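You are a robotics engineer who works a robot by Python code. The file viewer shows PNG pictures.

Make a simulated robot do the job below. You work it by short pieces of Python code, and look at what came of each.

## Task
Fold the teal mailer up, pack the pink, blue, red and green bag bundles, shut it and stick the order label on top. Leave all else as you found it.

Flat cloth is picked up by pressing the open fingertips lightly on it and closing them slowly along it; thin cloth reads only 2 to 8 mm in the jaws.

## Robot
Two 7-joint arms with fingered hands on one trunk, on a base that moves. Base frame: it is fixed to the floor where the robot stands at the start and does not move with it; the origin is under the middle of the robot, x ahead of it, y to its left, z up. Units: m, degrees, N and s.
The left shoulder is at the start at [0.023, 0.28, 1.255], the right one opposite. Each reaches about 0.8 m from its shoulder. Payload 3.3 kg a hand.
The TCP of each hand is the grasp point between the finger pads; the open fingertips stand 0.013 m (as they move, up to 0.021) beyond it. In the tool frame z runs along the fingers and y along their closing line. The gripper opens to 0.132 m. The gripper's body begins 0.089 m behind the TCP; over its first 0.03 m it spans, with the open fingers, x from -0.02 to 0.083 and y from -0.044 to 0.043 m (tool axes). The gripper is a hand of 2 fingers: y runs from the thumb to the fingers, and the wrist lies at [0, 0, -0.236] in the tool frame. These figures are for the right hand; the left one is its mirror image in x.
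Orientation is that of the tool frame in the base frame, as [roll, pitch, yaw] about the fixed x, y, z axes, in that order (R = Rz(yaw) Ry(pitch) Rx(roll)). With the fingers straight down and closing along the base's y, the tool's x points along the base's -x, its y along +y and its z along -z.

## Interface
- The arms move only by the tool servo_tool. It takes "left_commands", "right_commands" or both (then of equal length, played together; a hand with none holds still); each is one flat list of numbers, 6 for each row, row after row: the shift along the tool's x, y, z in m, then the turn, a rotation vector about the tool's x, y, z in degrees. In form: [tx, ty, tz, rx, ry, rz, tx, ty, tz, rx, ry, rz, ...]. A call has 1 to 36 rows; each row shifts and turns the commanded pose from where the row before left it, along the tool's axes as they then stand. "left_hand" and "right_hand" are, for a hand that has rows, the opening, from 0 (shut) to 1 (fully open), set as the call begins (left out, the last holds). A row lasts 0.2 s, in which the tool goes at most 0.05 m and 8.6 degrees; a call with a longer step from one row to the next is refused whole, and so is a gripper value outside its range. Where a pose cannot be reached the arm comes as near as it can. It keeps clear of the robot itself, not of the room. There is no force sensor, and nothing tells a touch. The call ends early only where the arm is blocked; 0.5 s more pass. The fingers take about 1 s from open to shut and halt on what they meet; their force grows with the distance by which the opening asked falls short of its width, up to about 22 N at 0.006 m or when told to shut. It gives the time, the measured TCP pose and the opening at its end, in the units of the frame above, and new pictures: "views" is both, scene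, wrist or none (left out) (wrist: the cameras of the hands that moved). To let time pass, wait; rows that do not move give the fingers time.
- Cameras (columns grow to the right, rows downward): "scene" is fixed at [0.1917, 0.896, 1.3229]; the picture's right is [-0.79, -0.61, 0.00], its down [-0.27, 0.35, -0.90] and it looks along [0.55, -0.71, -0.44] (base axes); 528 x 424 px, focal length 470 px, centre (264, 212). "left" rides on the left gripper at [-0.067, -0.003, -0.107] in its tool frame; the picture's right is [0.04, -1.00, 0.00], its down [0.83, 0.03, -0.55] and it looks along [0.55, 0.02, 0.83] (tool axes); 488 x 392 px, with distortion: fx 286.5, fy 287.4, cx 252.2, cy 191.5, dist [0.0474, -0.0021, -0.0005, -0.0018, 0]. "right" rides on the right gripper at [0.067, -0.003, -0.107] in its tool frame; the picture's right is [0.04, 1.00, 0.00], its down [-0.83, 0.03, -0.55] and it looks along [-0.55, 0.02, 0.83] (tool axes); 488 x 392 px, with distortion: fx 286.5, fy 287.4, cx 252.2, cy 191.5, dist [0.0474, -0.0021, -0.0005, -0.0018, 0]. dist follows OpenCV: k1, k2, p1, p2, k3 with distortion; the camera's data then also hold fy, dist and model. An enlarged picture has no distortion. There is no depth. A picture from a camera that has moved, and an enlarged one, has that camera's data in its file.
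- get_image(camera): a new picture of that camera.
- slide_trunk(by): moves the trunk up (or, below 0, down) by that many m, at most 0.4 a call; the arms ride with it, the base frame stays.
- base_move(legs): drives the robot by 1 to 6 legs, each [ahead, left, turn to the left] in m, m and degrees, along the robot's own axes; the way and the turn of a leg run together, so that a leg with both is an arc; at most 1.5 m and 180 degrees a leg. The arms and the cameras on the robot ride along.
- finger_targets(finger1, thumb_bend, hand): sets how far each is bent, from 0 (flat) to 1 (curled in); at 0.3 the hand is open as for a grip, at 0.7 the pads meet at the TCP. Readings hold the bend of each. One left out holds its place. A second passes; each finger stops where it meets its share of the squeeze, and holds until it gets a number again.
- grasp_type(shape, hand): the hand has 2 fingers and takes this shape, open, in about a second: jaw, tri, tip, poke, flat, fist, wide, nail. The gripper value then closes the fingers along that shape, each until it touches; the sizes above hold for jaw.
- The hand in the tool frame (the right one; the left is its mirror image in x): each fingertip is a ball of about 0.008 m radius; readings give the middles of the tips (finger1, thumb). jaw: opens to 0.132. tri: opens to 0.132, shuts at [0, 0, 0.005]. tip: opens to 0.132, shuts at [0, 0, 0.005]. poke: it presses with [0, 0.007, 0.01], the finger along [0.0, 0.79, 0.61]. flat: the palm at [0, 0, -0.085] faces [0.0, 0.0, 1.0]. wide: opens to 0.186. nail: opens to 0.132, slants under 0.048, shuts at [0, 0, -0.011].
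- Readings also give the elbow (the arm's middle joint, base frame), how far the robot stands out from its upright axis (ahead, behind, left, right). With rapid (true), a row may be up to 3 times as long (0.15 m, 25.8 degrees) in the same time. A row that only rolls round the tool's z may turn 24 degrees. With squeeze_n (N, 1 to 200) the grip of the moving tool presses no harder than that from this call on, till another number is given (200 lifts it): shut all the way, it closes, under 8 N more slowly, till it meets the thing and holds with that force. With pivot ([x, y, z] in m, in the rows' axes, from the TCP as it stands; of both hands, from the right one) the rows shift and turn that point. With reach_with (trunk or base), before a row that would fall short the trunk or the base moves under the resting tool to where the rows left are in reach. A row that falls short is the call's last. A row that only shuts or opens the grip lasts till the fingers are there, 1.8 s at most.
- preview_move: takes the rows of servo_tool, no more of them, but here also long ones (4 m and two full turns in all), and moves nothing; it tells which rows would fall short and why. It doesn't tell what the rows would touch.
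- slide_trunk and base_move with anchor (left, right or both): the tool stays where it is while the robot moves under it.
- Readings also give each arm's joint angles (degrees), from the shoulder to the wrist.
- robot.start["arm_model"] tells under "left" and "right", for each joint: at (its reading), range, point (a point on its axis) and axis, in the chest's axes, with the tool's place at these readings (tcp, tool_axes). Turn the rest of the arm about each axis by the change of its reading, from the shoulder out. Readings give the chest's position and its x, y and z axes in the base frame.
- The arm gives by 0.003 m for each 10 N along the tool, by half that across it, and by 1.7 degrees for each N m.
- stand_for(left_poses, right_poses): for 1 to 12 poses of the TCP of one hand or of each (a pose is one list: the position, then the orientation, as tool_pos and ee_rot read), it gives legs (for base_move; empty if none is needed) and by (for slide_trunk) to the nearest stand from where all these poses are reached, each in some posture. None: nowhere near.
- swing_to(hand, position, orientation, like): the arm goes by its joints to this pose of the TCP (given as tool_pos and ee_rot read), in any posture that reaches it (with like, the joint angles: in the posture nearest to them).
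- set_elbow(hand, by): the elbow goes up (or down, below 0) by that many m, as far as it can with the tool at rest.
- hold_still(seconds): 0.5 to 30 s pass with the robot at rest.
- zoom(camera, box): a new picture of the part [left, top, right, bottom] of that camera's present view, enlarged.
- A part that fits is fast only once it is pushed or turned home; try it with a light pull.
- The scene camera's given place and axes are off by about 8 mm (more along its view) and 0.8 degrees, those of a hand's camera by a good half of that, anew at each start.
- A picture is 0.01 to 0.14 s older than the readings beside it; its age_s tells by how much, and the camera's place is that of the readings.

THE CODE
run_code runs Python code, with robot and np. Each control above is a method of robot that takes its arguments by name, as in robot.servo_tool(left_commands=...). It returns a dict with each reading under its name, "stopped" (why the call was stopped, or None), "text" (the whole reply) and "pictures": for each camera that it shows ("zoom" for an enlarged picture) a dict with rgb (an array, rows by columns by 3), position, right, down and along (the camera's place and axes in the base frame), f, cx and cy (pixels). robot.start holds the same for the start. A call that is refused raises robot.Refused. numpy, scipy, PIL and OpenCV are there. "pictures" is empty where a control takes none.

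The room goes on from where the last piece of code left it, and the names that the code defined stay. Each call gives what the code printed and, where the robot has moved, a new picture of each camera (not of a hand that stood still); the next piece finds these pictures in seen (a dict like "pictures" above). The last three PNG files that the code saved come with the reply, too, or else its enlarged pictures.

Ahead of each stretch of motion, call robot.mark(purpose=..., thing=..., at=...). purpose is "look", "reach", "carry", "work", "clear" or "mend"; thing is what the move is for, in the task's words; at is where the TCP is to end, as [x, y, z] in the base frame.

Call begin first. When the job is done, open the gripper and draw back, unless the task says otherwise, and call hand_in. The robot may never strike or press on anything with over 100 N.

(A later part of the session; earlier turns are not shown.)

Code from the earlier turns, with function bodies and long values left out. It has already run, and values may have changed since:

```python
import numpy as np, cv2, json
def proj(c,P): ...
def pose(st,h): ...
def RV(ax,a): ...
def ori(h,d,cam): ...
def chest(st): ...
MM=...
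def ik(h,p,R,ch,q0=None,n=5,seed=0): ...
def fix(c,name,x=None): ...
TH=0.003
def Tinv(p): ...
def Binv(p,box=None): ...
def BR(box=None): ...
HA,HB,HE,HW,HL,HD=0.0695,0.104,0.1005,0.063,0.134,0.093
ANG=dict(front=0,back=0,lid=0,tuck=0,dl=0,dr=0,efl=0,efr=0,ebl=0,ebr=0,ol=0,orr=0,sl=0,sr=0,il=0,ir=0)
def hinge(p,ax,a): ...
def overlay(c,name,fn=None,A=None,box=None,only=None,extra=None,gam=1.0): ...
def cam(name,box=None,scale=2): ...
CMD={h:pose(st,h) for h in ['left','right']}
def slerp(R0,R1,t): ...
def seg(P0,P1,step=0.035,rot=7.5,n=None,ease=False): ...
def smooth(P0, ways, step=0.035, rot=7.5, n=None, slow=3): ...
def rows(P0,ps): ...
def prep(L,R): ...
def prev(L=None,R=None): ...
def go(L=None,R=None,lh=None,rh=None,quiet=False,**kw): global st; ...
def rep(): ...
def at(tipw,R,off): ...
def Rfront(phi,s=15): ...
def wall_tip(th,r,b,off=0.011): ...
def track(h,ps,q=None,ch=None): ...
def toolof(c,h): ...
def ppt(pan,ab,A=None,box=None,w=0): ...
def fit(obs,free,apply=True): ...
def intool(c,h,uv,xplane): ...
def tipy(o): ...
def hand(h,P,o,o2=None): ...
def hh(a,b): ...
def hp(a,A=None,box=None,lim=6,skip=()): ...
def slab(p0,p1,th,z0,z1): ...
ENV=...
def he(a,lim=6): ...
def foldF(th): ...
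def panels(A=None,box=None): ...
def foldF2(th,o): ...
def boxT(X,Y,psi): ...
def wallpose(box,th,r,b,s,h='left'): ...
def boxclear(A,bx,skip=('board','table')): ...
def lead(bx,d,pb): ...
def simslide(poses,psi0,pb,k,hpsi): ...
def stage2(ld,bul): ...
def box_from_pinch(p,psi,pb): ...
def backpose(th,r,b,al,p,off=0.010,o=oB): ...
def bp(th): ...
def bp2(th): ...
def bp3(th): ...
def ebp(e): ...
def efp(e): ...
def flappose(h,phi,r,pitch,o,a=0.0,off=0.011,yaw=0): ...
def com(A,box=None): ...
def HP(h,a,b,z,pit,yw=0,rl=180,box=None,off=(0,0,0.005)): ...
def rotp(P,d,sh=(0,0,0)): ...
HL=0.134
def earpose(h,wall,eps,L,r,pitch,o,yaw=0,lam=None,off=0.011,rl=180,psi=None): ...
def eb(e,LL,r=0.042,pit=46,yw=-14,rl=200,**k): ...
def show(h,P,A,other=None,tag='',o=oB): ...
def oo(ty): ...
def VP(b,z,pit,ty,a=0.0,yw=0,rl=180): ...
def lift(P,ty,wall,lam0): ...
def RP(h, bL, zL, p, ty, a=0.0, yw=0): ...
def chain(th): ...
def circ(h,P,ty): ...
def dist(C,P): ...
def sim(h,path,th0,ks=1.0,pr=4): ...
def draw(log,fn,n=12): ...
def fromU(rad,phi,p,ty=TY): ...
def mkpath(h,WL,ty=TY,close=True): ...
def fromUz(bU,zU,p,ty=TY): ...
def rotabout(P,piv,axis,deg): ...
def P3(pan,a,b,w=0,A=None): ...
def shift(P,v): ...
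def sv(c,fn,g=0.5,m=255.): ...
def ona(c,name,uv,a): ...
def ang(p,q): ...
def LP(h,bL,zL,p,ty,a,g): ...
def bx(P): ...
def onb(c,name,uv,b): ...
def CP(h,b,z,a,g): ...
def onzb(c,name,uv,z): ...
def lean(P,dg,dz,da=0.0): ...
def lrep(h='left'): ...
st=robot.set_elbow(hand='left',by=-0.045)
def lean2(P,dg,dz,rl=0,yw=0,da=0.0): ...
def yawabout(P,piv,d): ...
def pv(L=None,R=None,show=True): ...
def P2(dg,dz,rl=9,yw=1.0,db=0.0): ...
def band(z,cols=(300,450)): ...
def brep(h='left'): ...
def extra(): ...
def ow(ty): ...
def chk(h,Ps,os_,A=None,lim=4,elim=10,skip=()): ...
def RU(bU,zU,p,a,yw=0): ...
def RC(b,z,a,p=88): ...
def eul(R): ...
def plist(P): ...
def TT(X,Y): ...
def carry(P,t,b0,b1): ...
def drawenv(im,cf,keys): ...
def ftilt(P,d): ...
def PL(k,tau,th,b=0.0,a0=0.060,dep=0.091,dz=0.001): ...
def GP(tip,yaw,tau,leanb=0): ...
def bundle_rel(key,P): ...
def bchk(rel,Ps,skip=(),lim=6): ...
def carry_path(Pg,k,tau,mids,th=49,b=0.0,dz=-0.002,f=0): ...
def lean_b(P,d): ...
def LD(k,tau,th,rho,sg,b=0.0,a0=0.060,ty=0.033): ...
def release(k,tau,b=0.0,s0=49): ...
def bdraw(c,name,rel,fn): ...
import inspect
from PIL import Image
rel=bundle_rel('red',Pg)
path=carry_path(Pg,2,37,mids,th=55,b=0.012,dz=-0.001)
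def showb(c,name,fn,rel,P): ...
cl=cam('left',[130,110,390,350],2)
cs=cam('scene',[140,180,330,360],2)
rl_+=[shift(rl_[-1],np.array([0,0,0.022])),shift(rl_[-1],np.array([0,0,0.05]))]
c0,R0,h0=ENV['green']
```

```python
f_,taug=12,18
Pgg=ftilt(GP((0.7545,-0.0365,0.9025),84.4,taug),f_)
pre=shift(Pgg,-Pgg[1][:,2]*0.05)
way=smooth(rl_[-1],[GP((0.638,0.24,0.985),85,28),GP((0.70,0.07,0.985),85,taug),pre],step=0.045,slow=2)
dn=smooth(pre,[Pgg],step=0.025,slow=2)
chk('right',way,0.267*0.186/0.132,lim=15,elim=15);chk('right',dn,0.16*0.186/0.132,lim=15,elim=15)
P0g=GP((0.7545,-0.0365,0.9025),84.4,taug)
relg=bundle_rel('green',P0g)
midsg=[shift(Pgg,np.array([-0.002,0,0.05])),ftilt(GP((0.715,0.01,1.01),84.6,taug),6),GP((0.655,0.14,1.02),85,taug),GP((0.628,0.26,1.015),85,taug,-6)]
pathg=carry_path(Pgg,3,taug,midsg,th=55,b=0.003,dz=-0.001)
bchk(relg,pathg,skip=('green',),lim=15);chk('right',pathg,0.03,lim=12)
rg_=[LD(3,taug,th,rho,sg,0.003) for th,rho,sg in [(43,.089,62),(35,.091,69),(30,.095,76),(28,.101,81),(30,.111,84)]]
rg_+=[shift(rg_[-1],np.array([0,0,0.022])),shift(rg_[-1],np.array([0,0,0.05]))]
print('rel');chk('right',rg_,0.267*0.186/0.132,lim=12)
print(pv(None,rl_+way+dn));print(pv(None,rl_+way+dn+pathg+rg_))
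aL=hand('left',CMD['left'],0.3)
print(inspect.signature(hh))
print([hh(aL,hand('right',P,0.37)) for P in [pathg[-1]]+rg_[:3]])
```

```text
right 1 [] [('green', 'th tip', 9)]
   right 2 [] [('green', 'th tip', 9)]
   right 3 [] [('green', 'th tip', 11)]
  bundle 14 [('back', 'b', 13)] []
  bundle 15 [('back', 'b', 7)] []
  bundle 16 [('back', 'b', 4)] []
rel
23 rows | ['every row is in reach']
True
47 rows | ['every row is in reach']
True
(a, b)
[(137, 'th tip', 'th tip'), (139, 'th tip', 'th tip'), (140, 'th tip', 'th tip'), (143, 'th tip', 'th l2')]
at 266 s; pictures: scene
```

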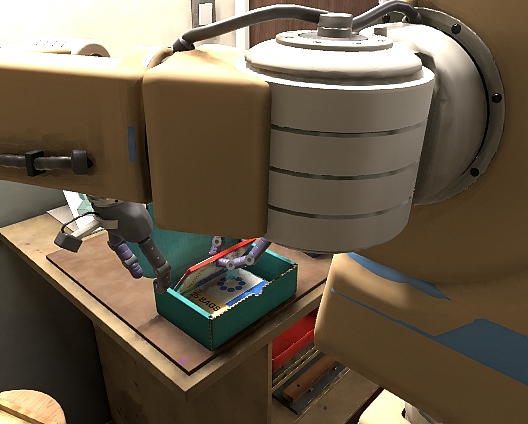

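```python
if pv(None,rl_+way,show=False):
    robot.mark(purpose='clear',thing='red bag bundle',at=[float(x) for x in rl_[-1][0]])
    ok=go(None,rl_,rh=0.267,quiet=True)
    if ok:
        robot.mark(purpose='reach',thing='green bag bundle',at=[float(x) for x in Pgg[0]])
        go(None,way,rh=0.17)
cl=cam('left',[130,110,390,350],2);overlay(cl,'left','a.png',only=['base','front','back','il','ir'],gam=0.8)
c=cam('right');im=(255*(c['rgb']/255.)**0.8).astype(np.uint8).copy();drawenv(im,fix(c,'right'),['green','black']);Image.fromarray(im).save('b.png')
```

```text
t 271.7 chest [0.254, 0.4211, 1.2538] stopped None
  left [0.6643 0.5548 0.9431] err mm [ 0.  -2.5  0. ] deg [ 0.2 -0.4  0.1] gap 0.0392 q [93.0, 33.0, -96.1, 100.1, -71.6, 5.1, -19.3] el [0.568, 0.8071, 1.2601]
  right [ 0.7418 -0.0516  0.9535] err mm [-0.2  0.8 -0.2] deg [ 0.2 -0.   0.1] gap 0.0327 q [101.6, 38.3, -131.8, 46.7, -48.1, 44.1, -68.6] el [0.4654, -0.0453, 1.2812]
at 272 s; pictures: scene, right, a.png, b.png
```

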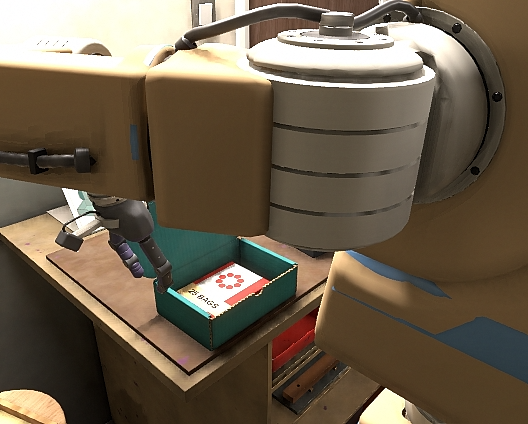

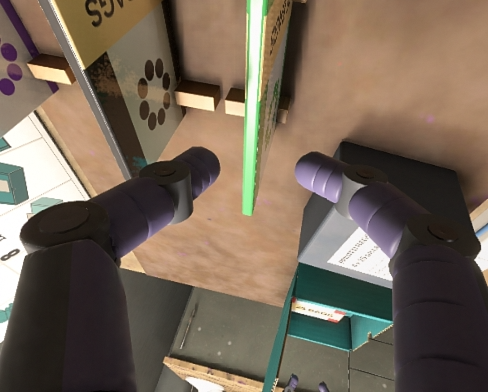

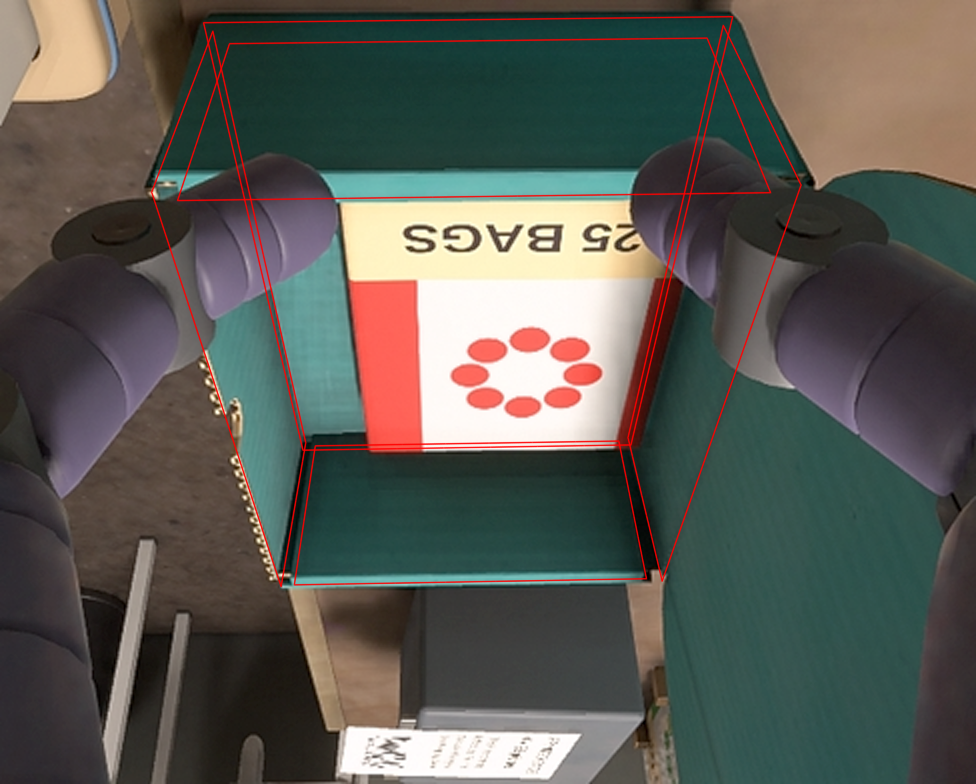

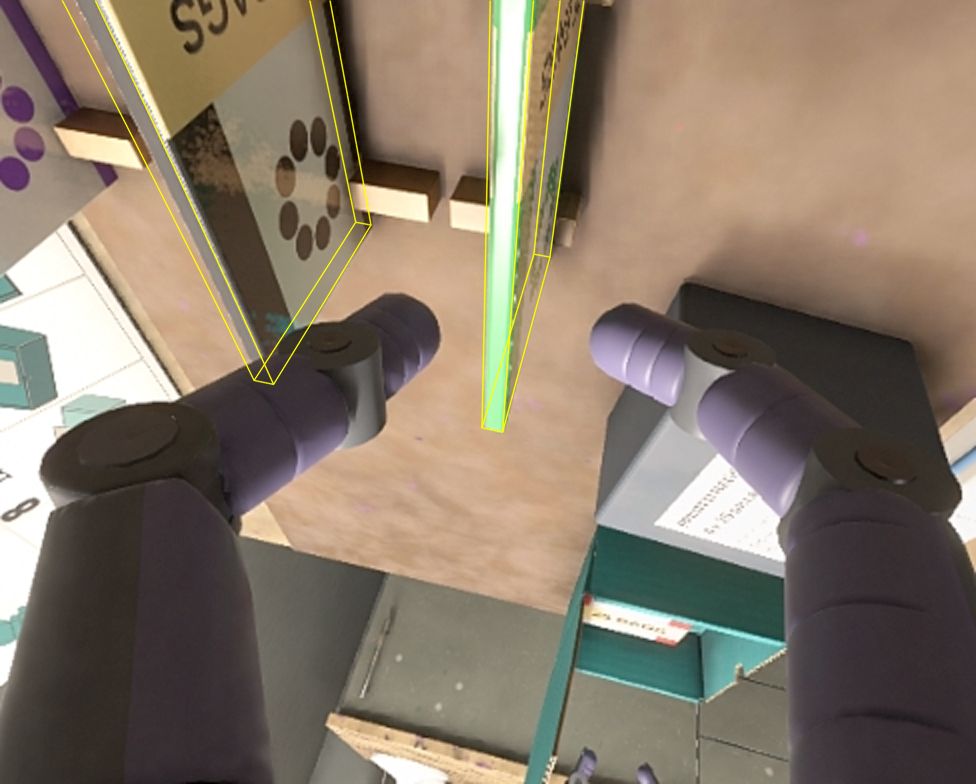

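```python
dn=smooth(CMD['right'],[Pgg],step=0.025,slow=2)
if pv(None,dn,show=False):
    if go(None,dn,quiet=True):
        go(None,[Pgg],rh=0.0,squeeze_n=14)
c=cam('right');im=(255*(c['rgb']/255.)**0.8).astype(np.uint8).copy();drawenv(im,fix(c,'right'),['green','black']);Image.fromarray(im).save('b.png')
```

```text
t 274.9 chest [0.2542, 0.4212, 1.2538] stopped None
  left [0.6644 0.5548 0.9431] err mm [ 0.1 -2.5  0. ] deg [ 0.2 -0.4  0.1] gap 0.0392 q [93.0, 33.0, -96.1, 100.2, -71.6, 5.1, -19.2] el [0.568, 0.8071, 1.2601]
  right [ 0.7527 -0.0379  0.9053] err mm [-0.7  0.  -1.9] deg [0.2 0.1 0.2] gap 0.0059 q [93.3, 34.1, -130.6, 40.2, -42.5, 44.1, -66.4] el [0.4781, -0.0265, 1.248]
at 275 s; pictures: scene, right, b.png
```

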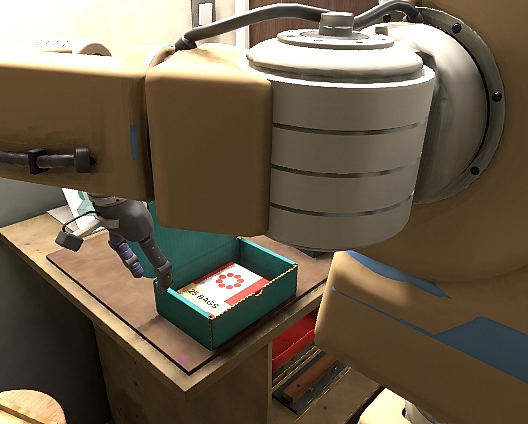

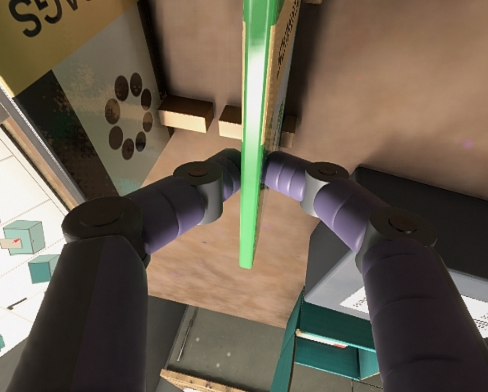

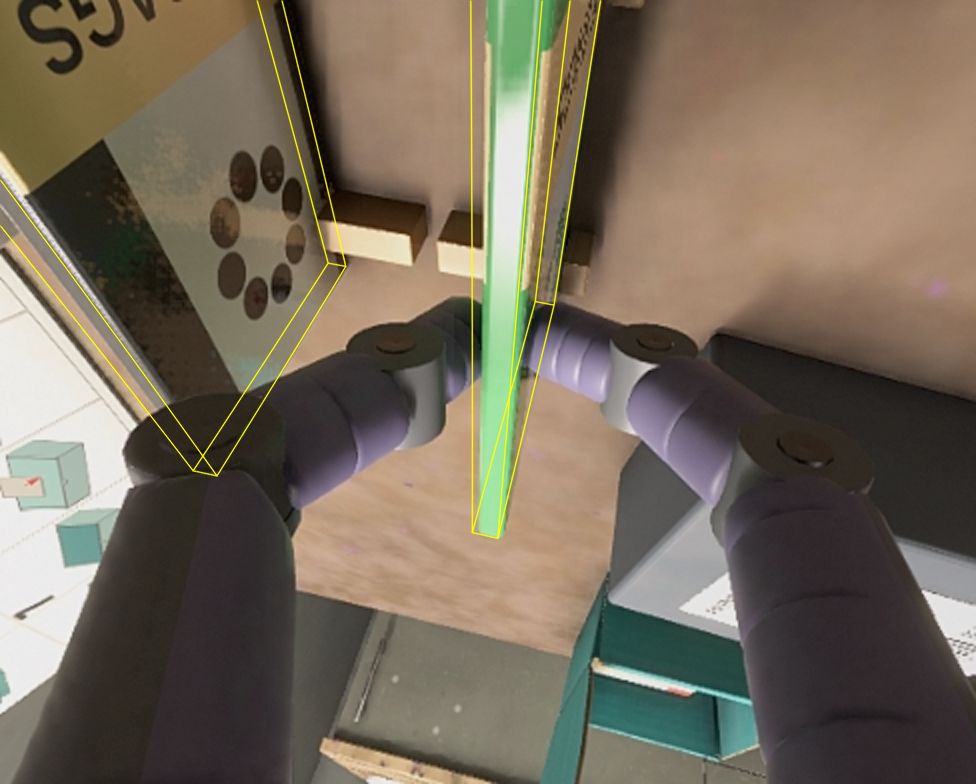

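```python
robot.mark(purpose='carry',thing='green bag bundle',at=[float(x) for x in pathg[-1][0]])
up=[shift(Pgg,np.array([-0.001*i,0,z])) for i,z in enumerate([0.012,0.03,0.055])]
if pv(None,up,show=False): go(None,up)
c=cam('right');im=(255*(c['rgb']/255.)**0.8).astype(np.uint8).copy();drawenv(im,fix(c,'right'),['black']);Image.fromarray(im).save('b.png')
```

```text
t 276.1 chest [0.2542, 0.4212, 1.2537] stopped None
  left [0.6645 0.5549 0.943 ] err mm [ 0.2 -2.4 -0.1] deg [ 0.2 -0.4  0.1] gap 0.0392 q [92.9, 33.0, -96.1, 100.1, -71.6, 5.2, -19.3] el [0.568, 0.8071, 1.2601]
  right [ 0.7495 -0.0378  0.9636] err mm [-1.9  0.1  1.4] deg [ 0.2 -0.1  0.1] gap 0.0053 q [102.4, 36.4, -131.3, 46.4, -49.1, 44.0, -67.3] el [0.4691, -0.0378, 1.2858]
at 276 s; pictures: scene, right, b.png
```

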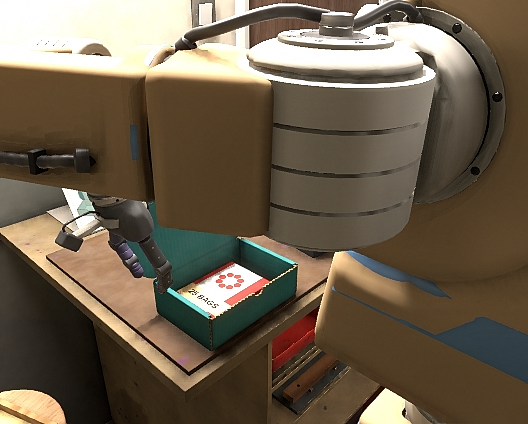

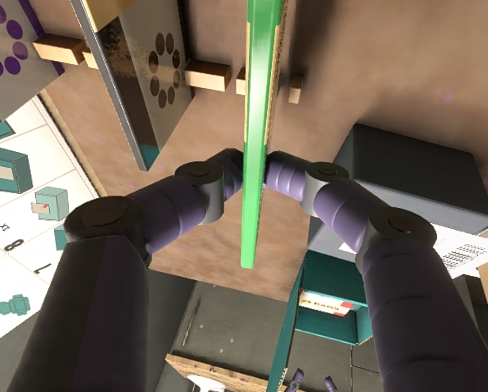

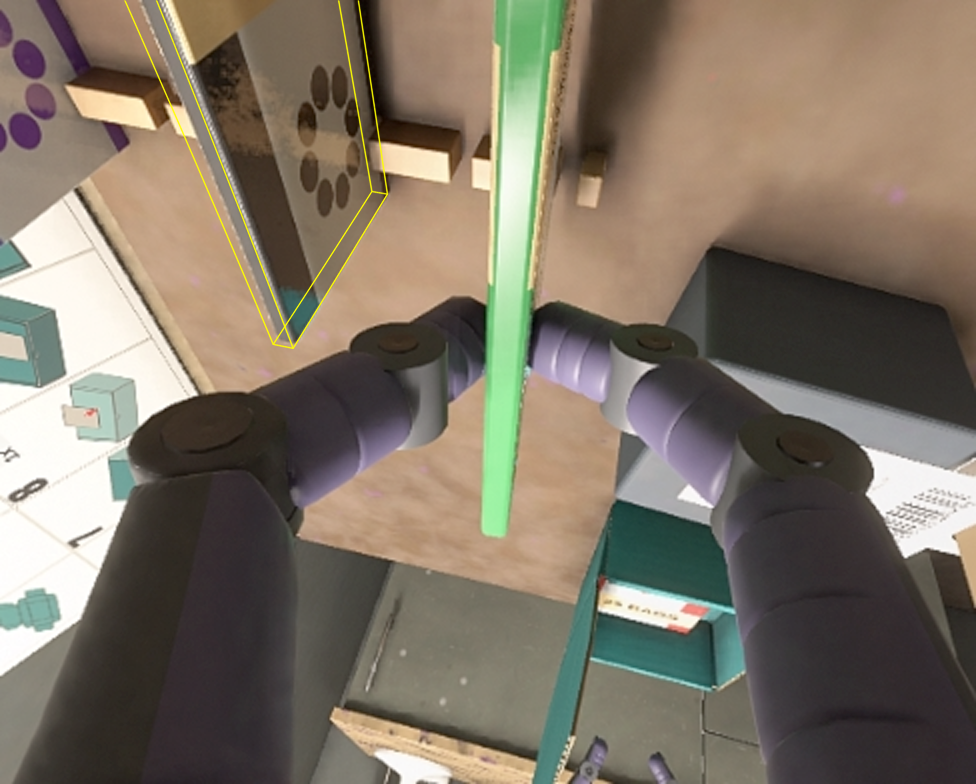

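```python
relg=bundle_rel('green',GP((0.7545,-0.0365,0.901),84.4,taug))
pathg=carry_path(CMD['right'],3,taug,midsg[1:],th=55,b=0.002,dz=-0.001)
bchk(relg,pathg,skip=('green',),lim=15);print(len(pathg))
if pv(None,pathg,show=False): go(None,pathg[:-4])
cl=cam('left',[130,110,390,350],2);cs=cam('scene',[140,180,330,360],2)
showb(cl,'left','a.png',relg,CMD['right']);showb(cs,'scene','b.png',relg,CMD['right'])
```

```text
bundle 13 [('back', 'b', 13)] []
  bundle 14 [('back', 'b', 8)] []
  bundle 15 [('back', 'b', 5)] []
16
t 279.6 chest [0.2543, 0.4236, 1.2545] stopped None
  left [0.6645 0.5561 0.9424] err mm [ 0.2 -1.2 -0.7] deg [ 0.1 -0.4  0.1] gap 0.0392 q [92.9, 33.0, -96.1, 100.0, -71.6, 5.1, -19.3] el [0.568, 0.8071, 1.2601]
  right [0.654  0.3724 0.9873] err mm [-0.5 -0.2  0.6] deg [0.2 0.  0.3] gap 0.0053 q [103.5, 9.8, -103.4, 104.4, -58.5, -8.8, 0.6] el [0.5239, 0.0917, 1.3112]
at 280 s; pictures: scene, right, a.png, b.png
```

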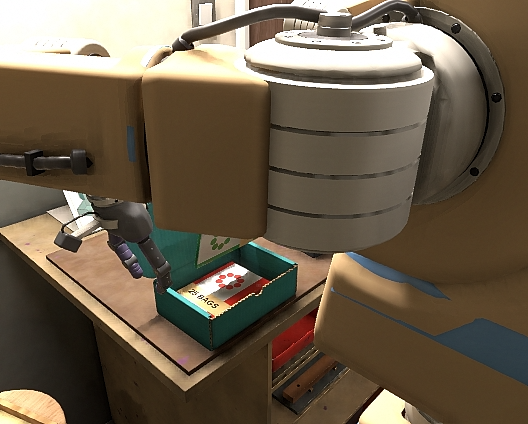

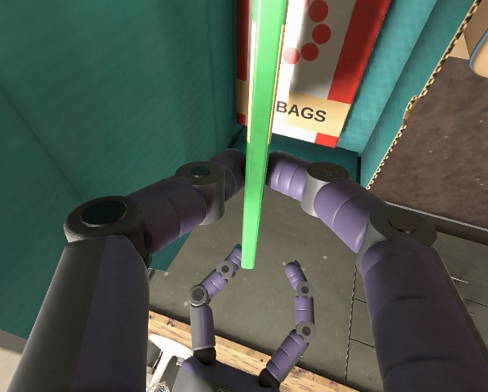

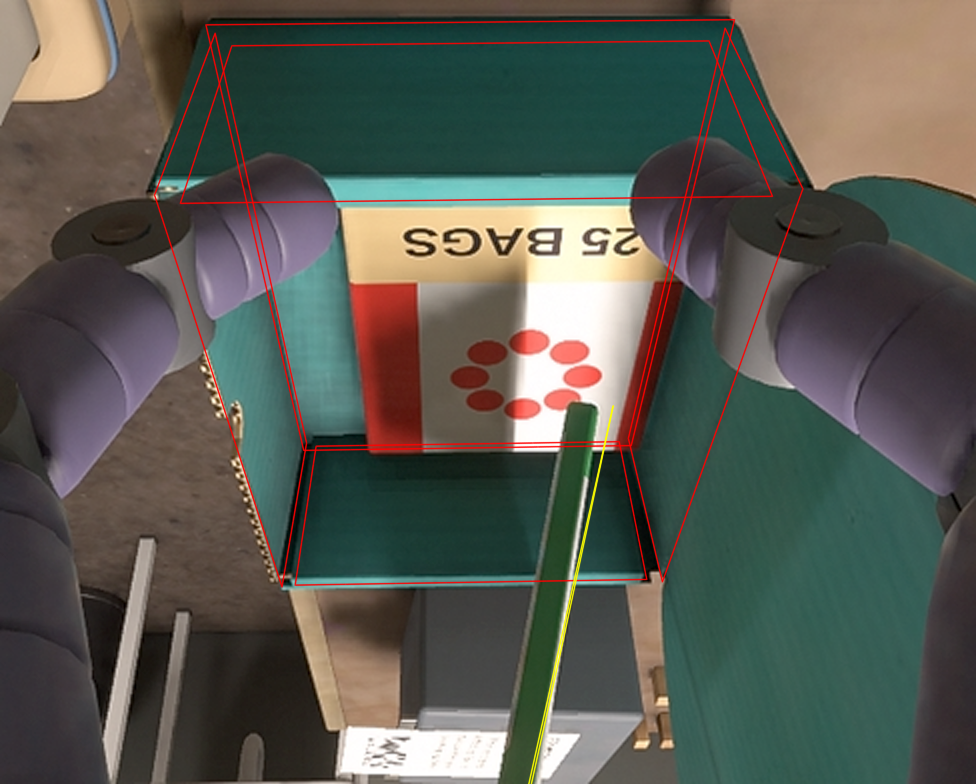

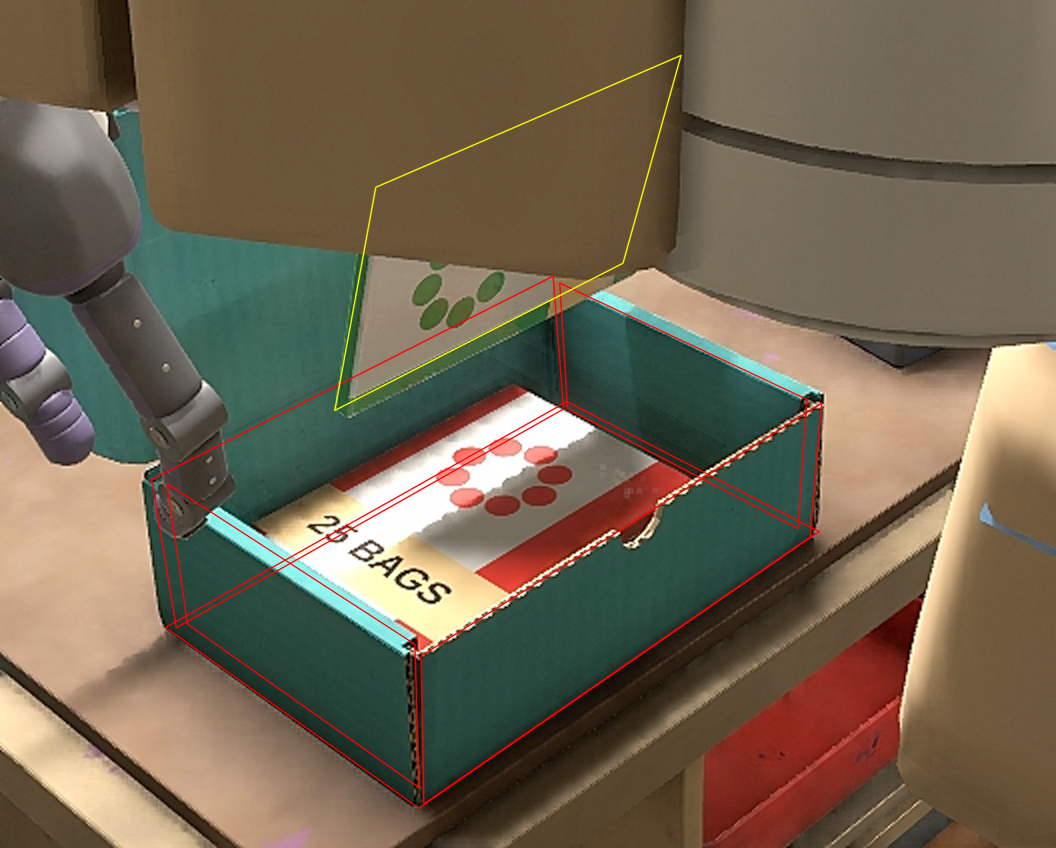

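```python
def Qg(th_,b_,a0,up): return shift(PL(3,taug,th_,b=b_,a0=a0,dz=0.0015),np.array([0,0,up]))
pl=smooth(CMD['right'],[Qg(61,0.002,0.055,0.027),Qg(55,0.002,0.063,0)],step=0.035,slow=3)
chk('right',pl,0.03,lim=10);print(len(pl))
if pv(None,pl,show=False): go(None,pl)
cl=cam('left',[130,110,390,350],2);cs=cam('scene',[140,180,330,360],2)
showb(cl,'left','a.png',relg,CMD['right']);showb(cs,'scene','b.png',relg,CMD['right'])
```

```text
4
t 280.8 chest [0.2543, 0.424, 1.2545] stopped None
  left [0.6646 0.5562 0.9424] err mm [ 0.3 -1.1 -0.7] deg [ 0.1 -0.4  0.1] gap 0.0392 q [92.9, 33.0, -96.1, 100.0, -71.6, 5.1, -19.3] el [0.5694, 0.8085, 1.2604]
  right [0.6625 0.4015 0.9187] err mm [-0.8 -0.1 -0.7] deg [ 0.1 -0.2  0.3] gap 0.0053 q [93.0, -0.3, -113.7, 105.2, -52.8, -41.0, 1.7] el [0.5363, 0.1395, 1.2558]
at 281 s; pictures: scene, right, a.png, b.png
```

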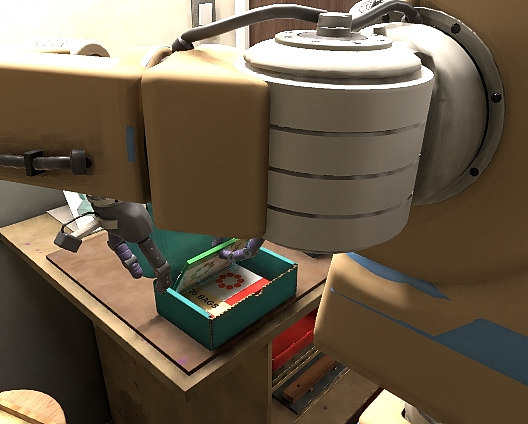

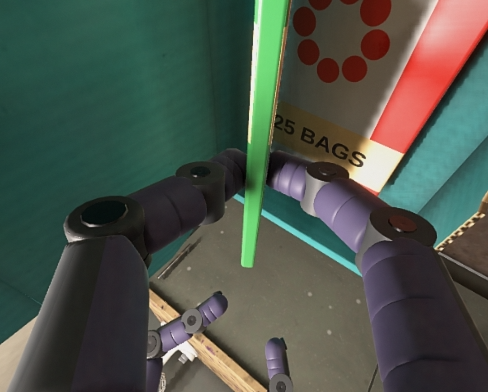

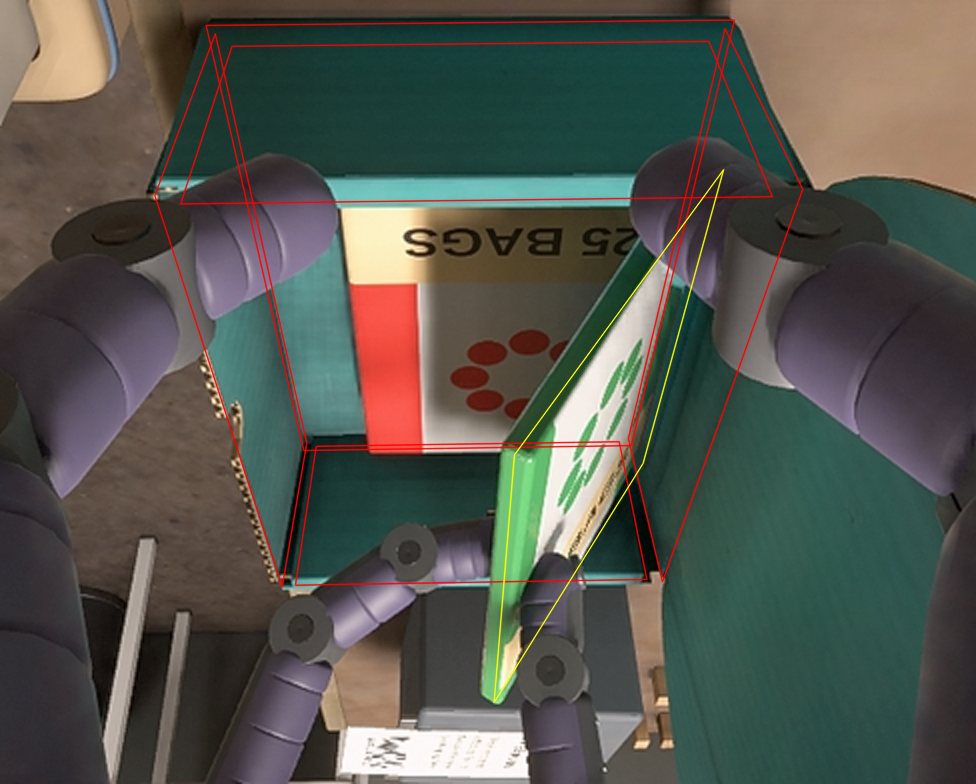

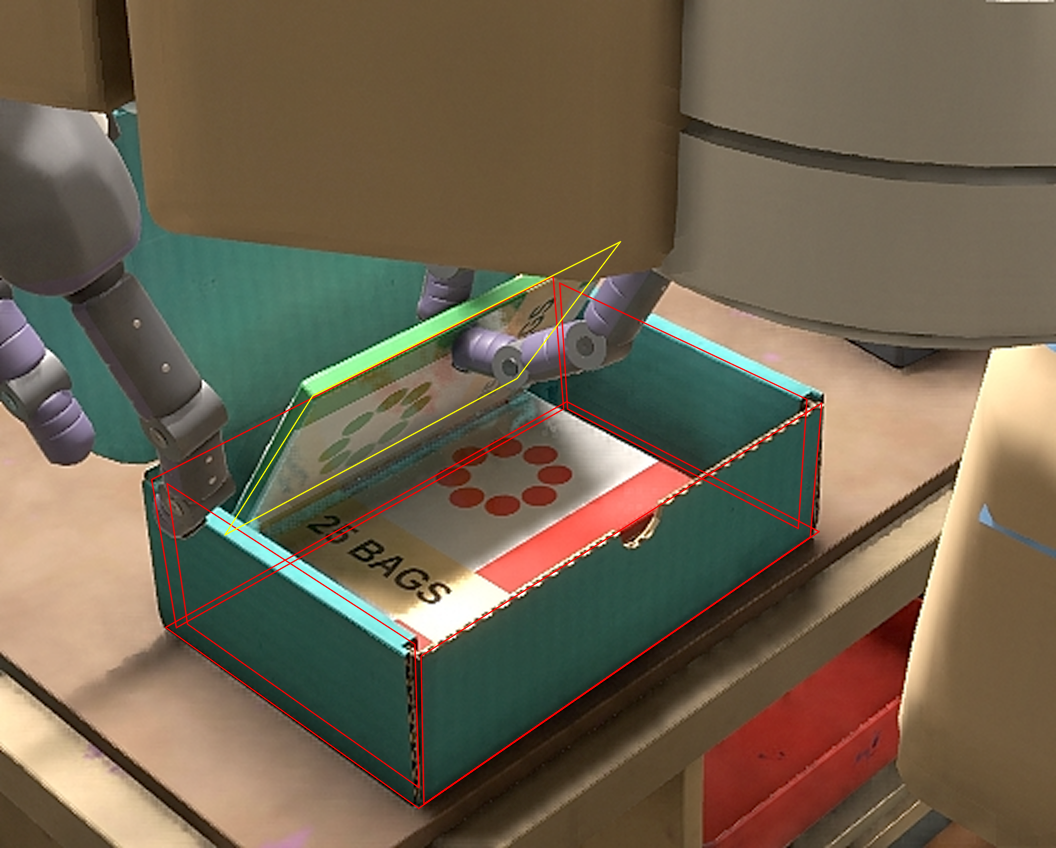

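```python
rg_=[LD(3,taug,th,rho,sg,0.002,a0=0.059) for th,rho,sg in [(44,.089,62),(35,.091,69),(29,.095,76),(25,.101,81),(26,.112,84)]]
rg_+=[shift(rg_[-1],np.array([0,0,0.022])),shift(rg_[-1],np.array([0,-0.012,0.045]))]
chk('right',rg_,0.267*0.186/0.132,lim=12)
robot.mark(purpose='clear',thing='green bag bundle',at=[float(x) for x in rg_[-1][0]])
if pv(None,rg_,show=False): go(None,rg_,rh=0.267)
cl=cam('left',[130,110,390,350],2);cs=cam('scene',[140,180,330,360],2)
overlay(cl,'left','a.png',only=['base','front','back','il','ir'],gam=0.8);overlay(cs,'scene','b.png',gam=0.8)
```

```text
t 282.8 chest [0.2548, 0.4245, 1.2558] stopped None
  left [0.6647 0.5563 0.9423] err mm [ 0.4 -1.  -0.8] deg [ 0.1 -0.4  0.1] gap 0.0392 q [92.8, 33.0, -96.2, 99.9, -71.5, 5.0, -19.4] el [0.5694, 0.8085, 1.2604]
  right [0.6389 0.3922 0.9332] err mm [-0.3  0.6  0.9] deg [ 0.4 -0.2 -0. ] gap 0.0495 q [96.0, 5.1, -105.4, 91.9, -56.2, -0.4, -4.4] el [0.5331, 0.1152, 1.272]
at 283 s; pictures: scene, right, a.png, b.png
```

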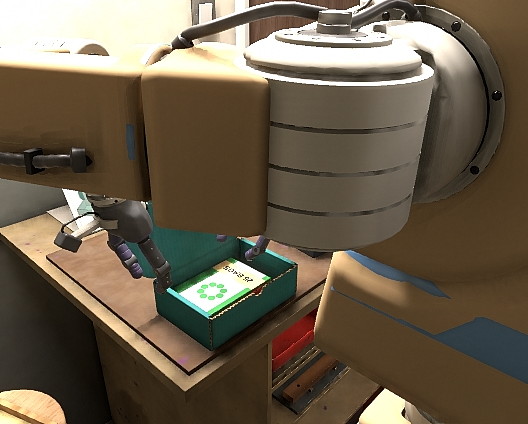

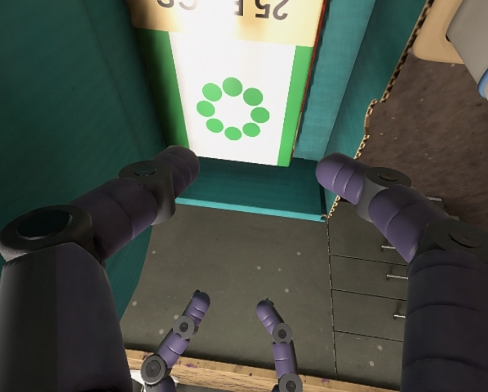

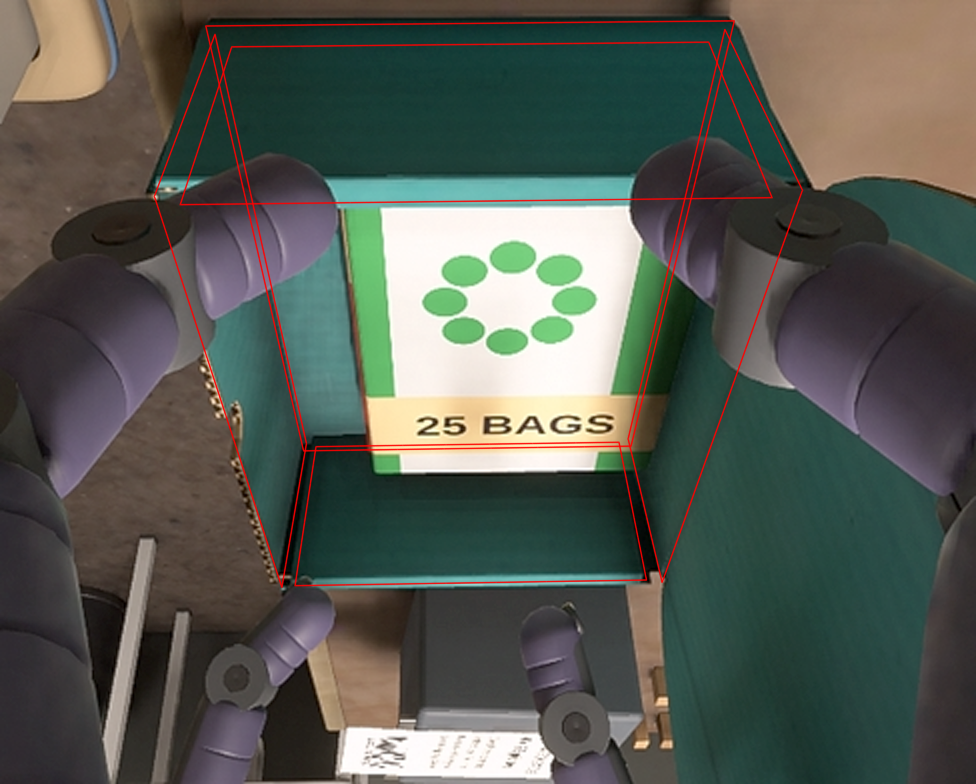

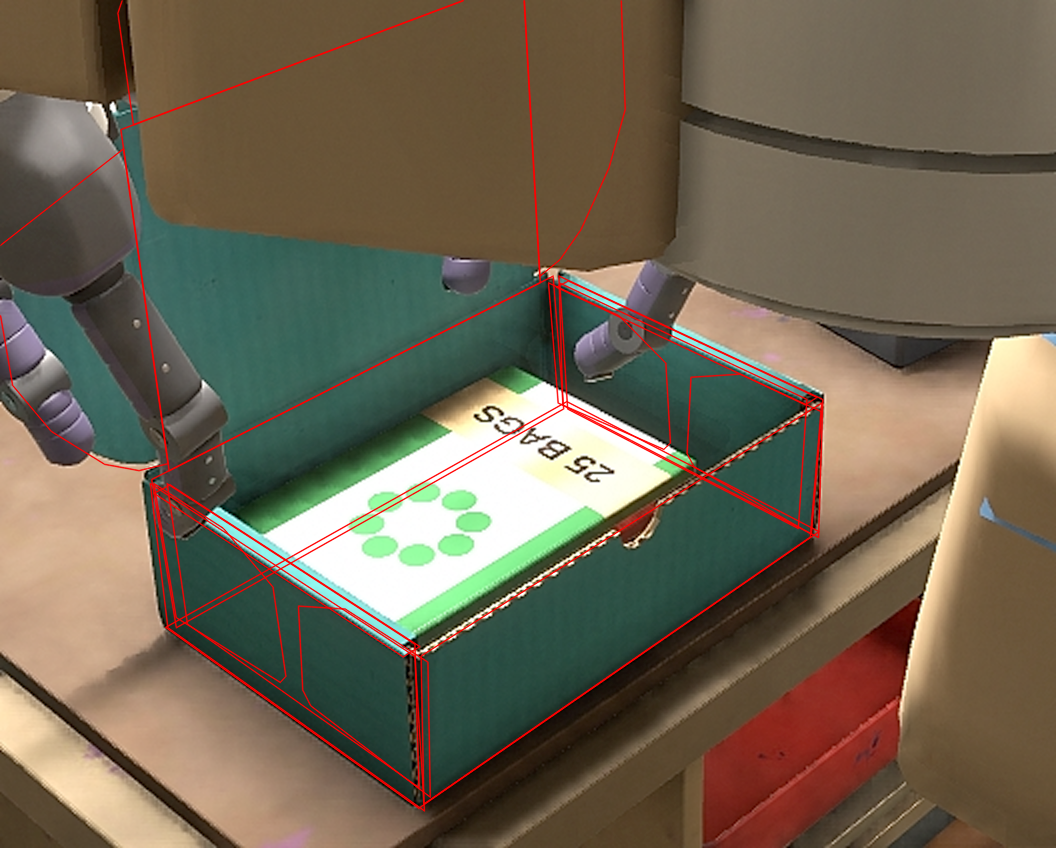

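```python
print(HA,HB,HE,HW,HL,HD,TH)
print(st['text'])
print({h:MM[h]['rg'].tolist() for h in MM})
cr=cam('right');cl=cam('left');cs=cam('scene')
overlay(cr,'right','a.png',gam=0.6);overlay(cl,'left','b.png',gam=0.6)
```

```text
0.0695 0.104 0.1005 0.063 0.134 0.093 0.003
clock: 282.8
left_tool_pos: [0.6647, 0.5563, 0.9423]
left_ee_rot: [-179.6, -13.9, -92.7]
left_finger_gap: 0.0392
left_shape: jaw
left_bend: [0.58, 0.58]
left_fingertips: [[0.0004, 0.0282, 0.0045], [0.0008, -0.0285, 0.005]]
left_joint angles: [92.8, 33.0, -96.2, 99.9, -71.5, 5.0, -19.4]
left_elbow: [0.5694, 0.8085, 1.2604]
right_tool_pos: [0.6389, 0.3922, 0.9332]
right_ee_rot: [-173.5, 18.3, -92.8]
right_finger_gap: 0.0495
right_shape: wide
right_bend: [0.55, 0.55]
right_fingertips: [[-0.0004, 0.0332, 0.0048], [0.0, -0.033, 0.0043]]
right_joint angles: [96.0, 5.1, -105.4, 91.9, -56.2, -0.4, -4.4]
right_elbow: [0.5331, 0.1152, 1.272]
right joints allow a turn about the tool's z of: [190.0, -190.0]
trunk travel left (down, up): [-0.536, 0.225]
robot x, y, heading: [0.2492, 0.4199, -5.7]
stands out: [0.469, 0.308, 0.479, 0.341]
chest position: [0.2548, 0.4245, 1.2558]
chest axes: [[0.9949, -0.099, -0.0169], [0.099, 0.9951, -0.001], [0.0169, -0.0007, 0.9999]]
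{'left': [[-66.0, 170.0], [-23.0, 147.0], [-147.0, 147.0], [2.0, 144.0], [-84.0, 84.0], [-115.0, 115.0], [-172.0, 172.0]], 'right': [[-66.0, 170.0], [-23.0, 147.0], [-147.0, 147.0], [2.0, 144.0], [-84.0, 84.0], [-115.0, 115.0], [-172.0, 172.0]]}
at 283 s; pictures: a.png, b.png
```

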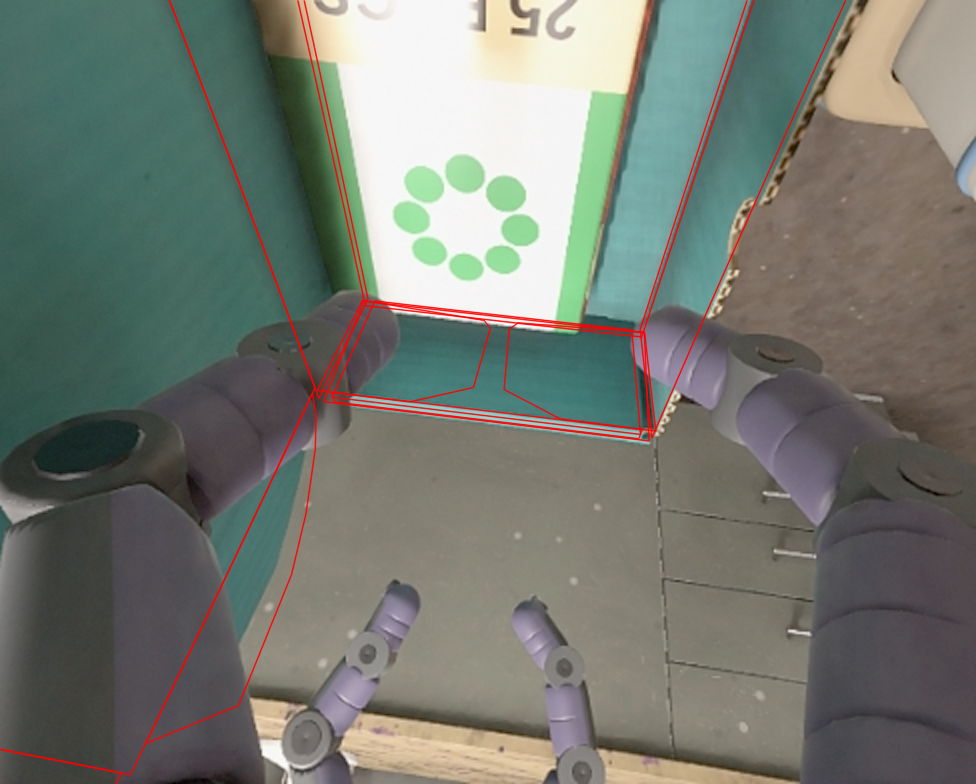

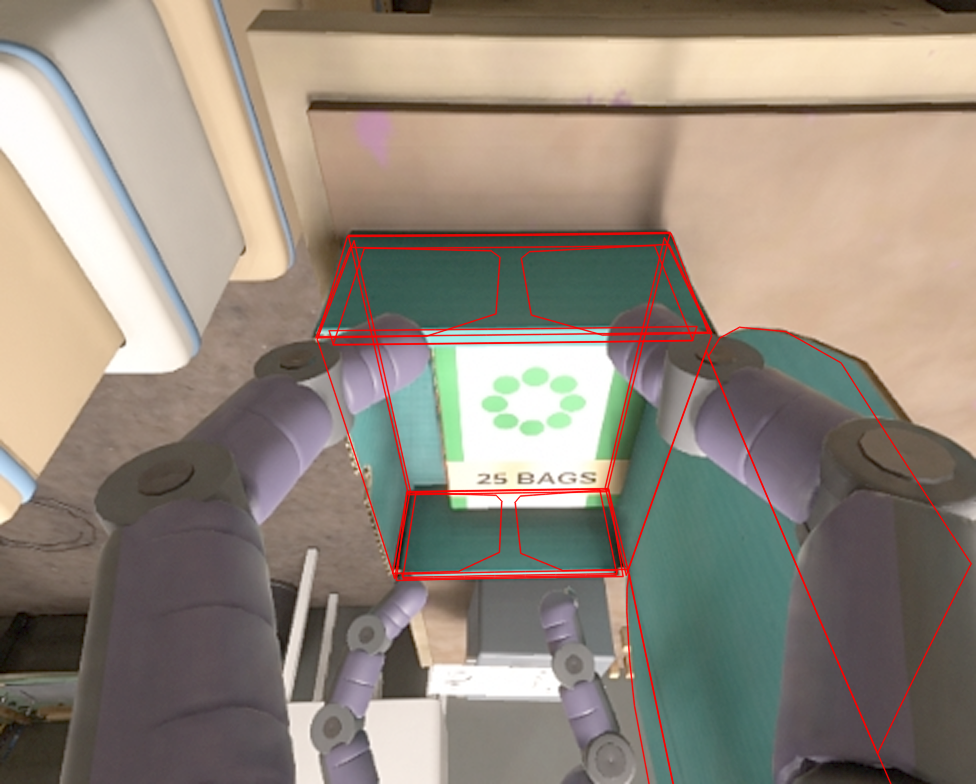

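```python
A1=HA+.0635
def AA(**kw):
    A=dict(ANG);A.update(kw);return A
def FP(h,phi,lam,s=0.095,r=0.036,lean=8,lead=0,out=0,A0=None,off=(0,0,0)):
    sg=1 if h=='left' else -1
    A=dict(A0 or ANG);A.update(lid=lam,dl=phi,dr=phi)
    M=panels(A)['dl' if sg>0 else 'dr'][0];Rm=M[:3,:3]
    tc=(M@[A1+s,sg*(HD+r),-0.0015,1])[:3]+np.array(off)
    es=Rm[:,0];eo=sg*Rm[:,1];n=Rm[:,2]
    t=np.cos(np.radians(lean))*es+np.sin(np.radians(lean))*eo
    t=np.cos(np.radians(out))*t-np.sin(np.radians(out))*n
    R=ori(h,-t,eo);R=RV(es*sg,lead)@R
    return at(tc,R,[0,0,0.005])
ch0=chest(st);hd=np.array([np.cos(np.radians(-5.7)),np.sin(np.radians(-5.7)),0])
for back in [0,0.06,0.12]:
    ch=(ch0[0]-back*hd,ch0[1]);print('back',back)
    for h in ['left','right']:
        q=st[h+'_joint angles']
        for phi,lam,out in [(0,2,0),(45,2,0),(95,2,5),(95,25,10),(95,52,12)]:
            P=FP(h,phi,lam,out=out,lean=5);r=ik(h,P[0],P[1],ch,n=6)
            print(h,phi,lam,r,'wrist',np.round(P[0]-P[1][:,2]*0.236,3))
```

```text
back 0
left 0 2 (19, array([ 106,    5, -122,   62,  -65,   32,  -29]), array([0.58, 0.67, 1.32])) wrist [0.749 0.544 1.21 ]
left 45 2 (20, array([ 109,    9, -119,   79,  -64,   22,   27]), array([0.58, 0.69, 1.33])) wrist [0.707 0.531 1.211]
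left 95 2 (21, array([ 109,    7, -116,   82,  -63,   18,   83]), array([0.58, 0.68, 1.34])) wrist [0.687 0.508 1.211]
left 95 25 (22, array([ 104,   16, -114,  120,  -62,  -27,  104]), array([0.58, 0.73, 1.31])) wrist [0.561 0.54  1.163]
left 95 52 (16, array([  -9,    3,  -49,  128,   58,  -52, -110]), array([0.27, 0.7 , 0.97])) wrist [0.452 0.557 1.05 ]
right 0 2 (19, array([ 105,   -4, -124,   53,  -65,   37,  -30]), array([0.53, 0.15, 1.31])) wrist [0.724 0.246 1.21 ]
right 45 2 (20, array([ 108,    1, -119,   71,  -64,   25,   26]), array([0.53, 0.13, 1.33])) wrist [0.685 0.266 1.211]
right 95 2 (21, array([ 108,    0, -116,   75,  -63,   21,   82]), array([0.53, 0.14, 1.33])) wrist [0.669 0.291 1.211]
right 95 25 (23, array([ 104,    9, -113,  114,  -61,  -24,  105]), array([0.52, 0.09, 1.31])) wrist [0.54  0.281 1.163]
right 95 52 (21, array([  -6,   -2,  -53,  123,   61,  -50, -112]), array([0.23, 0.17, 0.97])) wrist [0.429 0.282 1.05 ]
back 0.06
left 0 2 (-100, array([ 101,  -10, -147,   31,  -48,   62,  -28]), array([0.51, 0.61, 1.29])) wrist [0.749 0.544 1.21 ]
left 45 2 (18, array([ 104,   -3, -126,   47,  -66,   35,   10]), array([0.52, 0.64, 1.31])) wrist [0.707 0.531 1.211]
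left 95 2 (19, array([ 105,   -2, -121,   55,  -65,   29,   67]), array([0.52, 0.64, 1.31])) wrist [0.687 0.508 1.211]
left 95 25 (24, array([  99,   18, -109,  104,  -60,  -22,   87]), array([0.53, 0.74, 1.29])) wrist [0.561 0.54  1.163]
left 95 52 (27, array([ 36,  27, -88, 117,  57, -69, -54]), array([0.4 , 0.8 , 1.03])) wrist [0.452 0.557 1.05 ]
right 0 2 (-193, array([ 101,  -15, -147,   29,  -40,   65,  -19]), array([0.47, 0.21, 1.28])) wrist [0.724 0.246 1.21 ]
right 45 2 (11, array([ 78, -12,   4,  16, -72, -93, -53]), array([0.47, 0.18, 1.22])) wrist [0.685 0.266 1.211]
right 95 2 (11, array([ 104,  -12, -126,   44,  -64,   35,   66]), array([0.47, 0.2 , 1.3 ])) wrist [0.669 0.291 1.211]
right 95 25 (24, array([  99,   12, -109,   99,  -60,  -20,   88]), array([0.47, 0.09, 1.29])) wrist [0.54  0.281 1.163]
right 95 52 (31, array([ 44,  23, -96, 113,  52, -72, -43]), array([0.36, 0.04, 1.05])) wrist [0.429 0.282 1.05 ]
back 0.12
left 0 2 (-334, array([  98,  -10, -147,   21,  -27,   69,  -12]), array([0.46, 0.62, 1.27])) wrist [0.749 0.544 1.21 ]
left 45 2 (11, array([  77,  -12,    1,   19,  -13,  -93, -110]), array([0.45, 0.63, 1.22])) wrist [0.707 0.531 1.211]
left 95 2 (11, array([ 76, -12,   1,  20, -36, -91, -36]), array([0.45, 0.62, 1.21])) wrist [0.687 0.508 1.211]
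left 95 25 (25, array([  95,   16, -104,   86,  -59,  -17,   72]), array([0.47, 0.74, 1.27])) wrist [0.561 0.54  1.163]
left 95 52 (37, array([ 18,  15, -48, 107,  22, -62, -58]), array([0.29, 0.76, 0.99])) wrist [0.452 0.557 1.05 ]
right 0 2 (-350, array([  97,  -14, -147,   19,  -23,   68,   -7]), array([0.41, 0.21, 1.26])) wrist [0.724 0.246 1.21 ]
right 45 2 (-15, array([  77,  -17,   -1,   17,   -1,  -90, -118]), array([0.41, 0.21, 1.22])) wrist [0.685 0.266 1.211]
right 95 2 (2, array([ 79, -19,  -1,  13,  -6, -87, -61]), array([0.41, 0.22, 1.23])) wrist [0.669 0.291 1.211]
right 95 25 (25, array([  94,   10, -104,   80,  -59,  -16,   71]), array([0.41, 0.1 , 1.27])) wrist [0.54  0.281 1.163]
right 95 52 (40, array([ 47,  25, -81, 104,   5, -66,  -8]), array([0.32, 0.04, 1.07])) wrist [0.429 0.282 1.05 ]
at 283 s; pictures: none, as the robot has not moved
```

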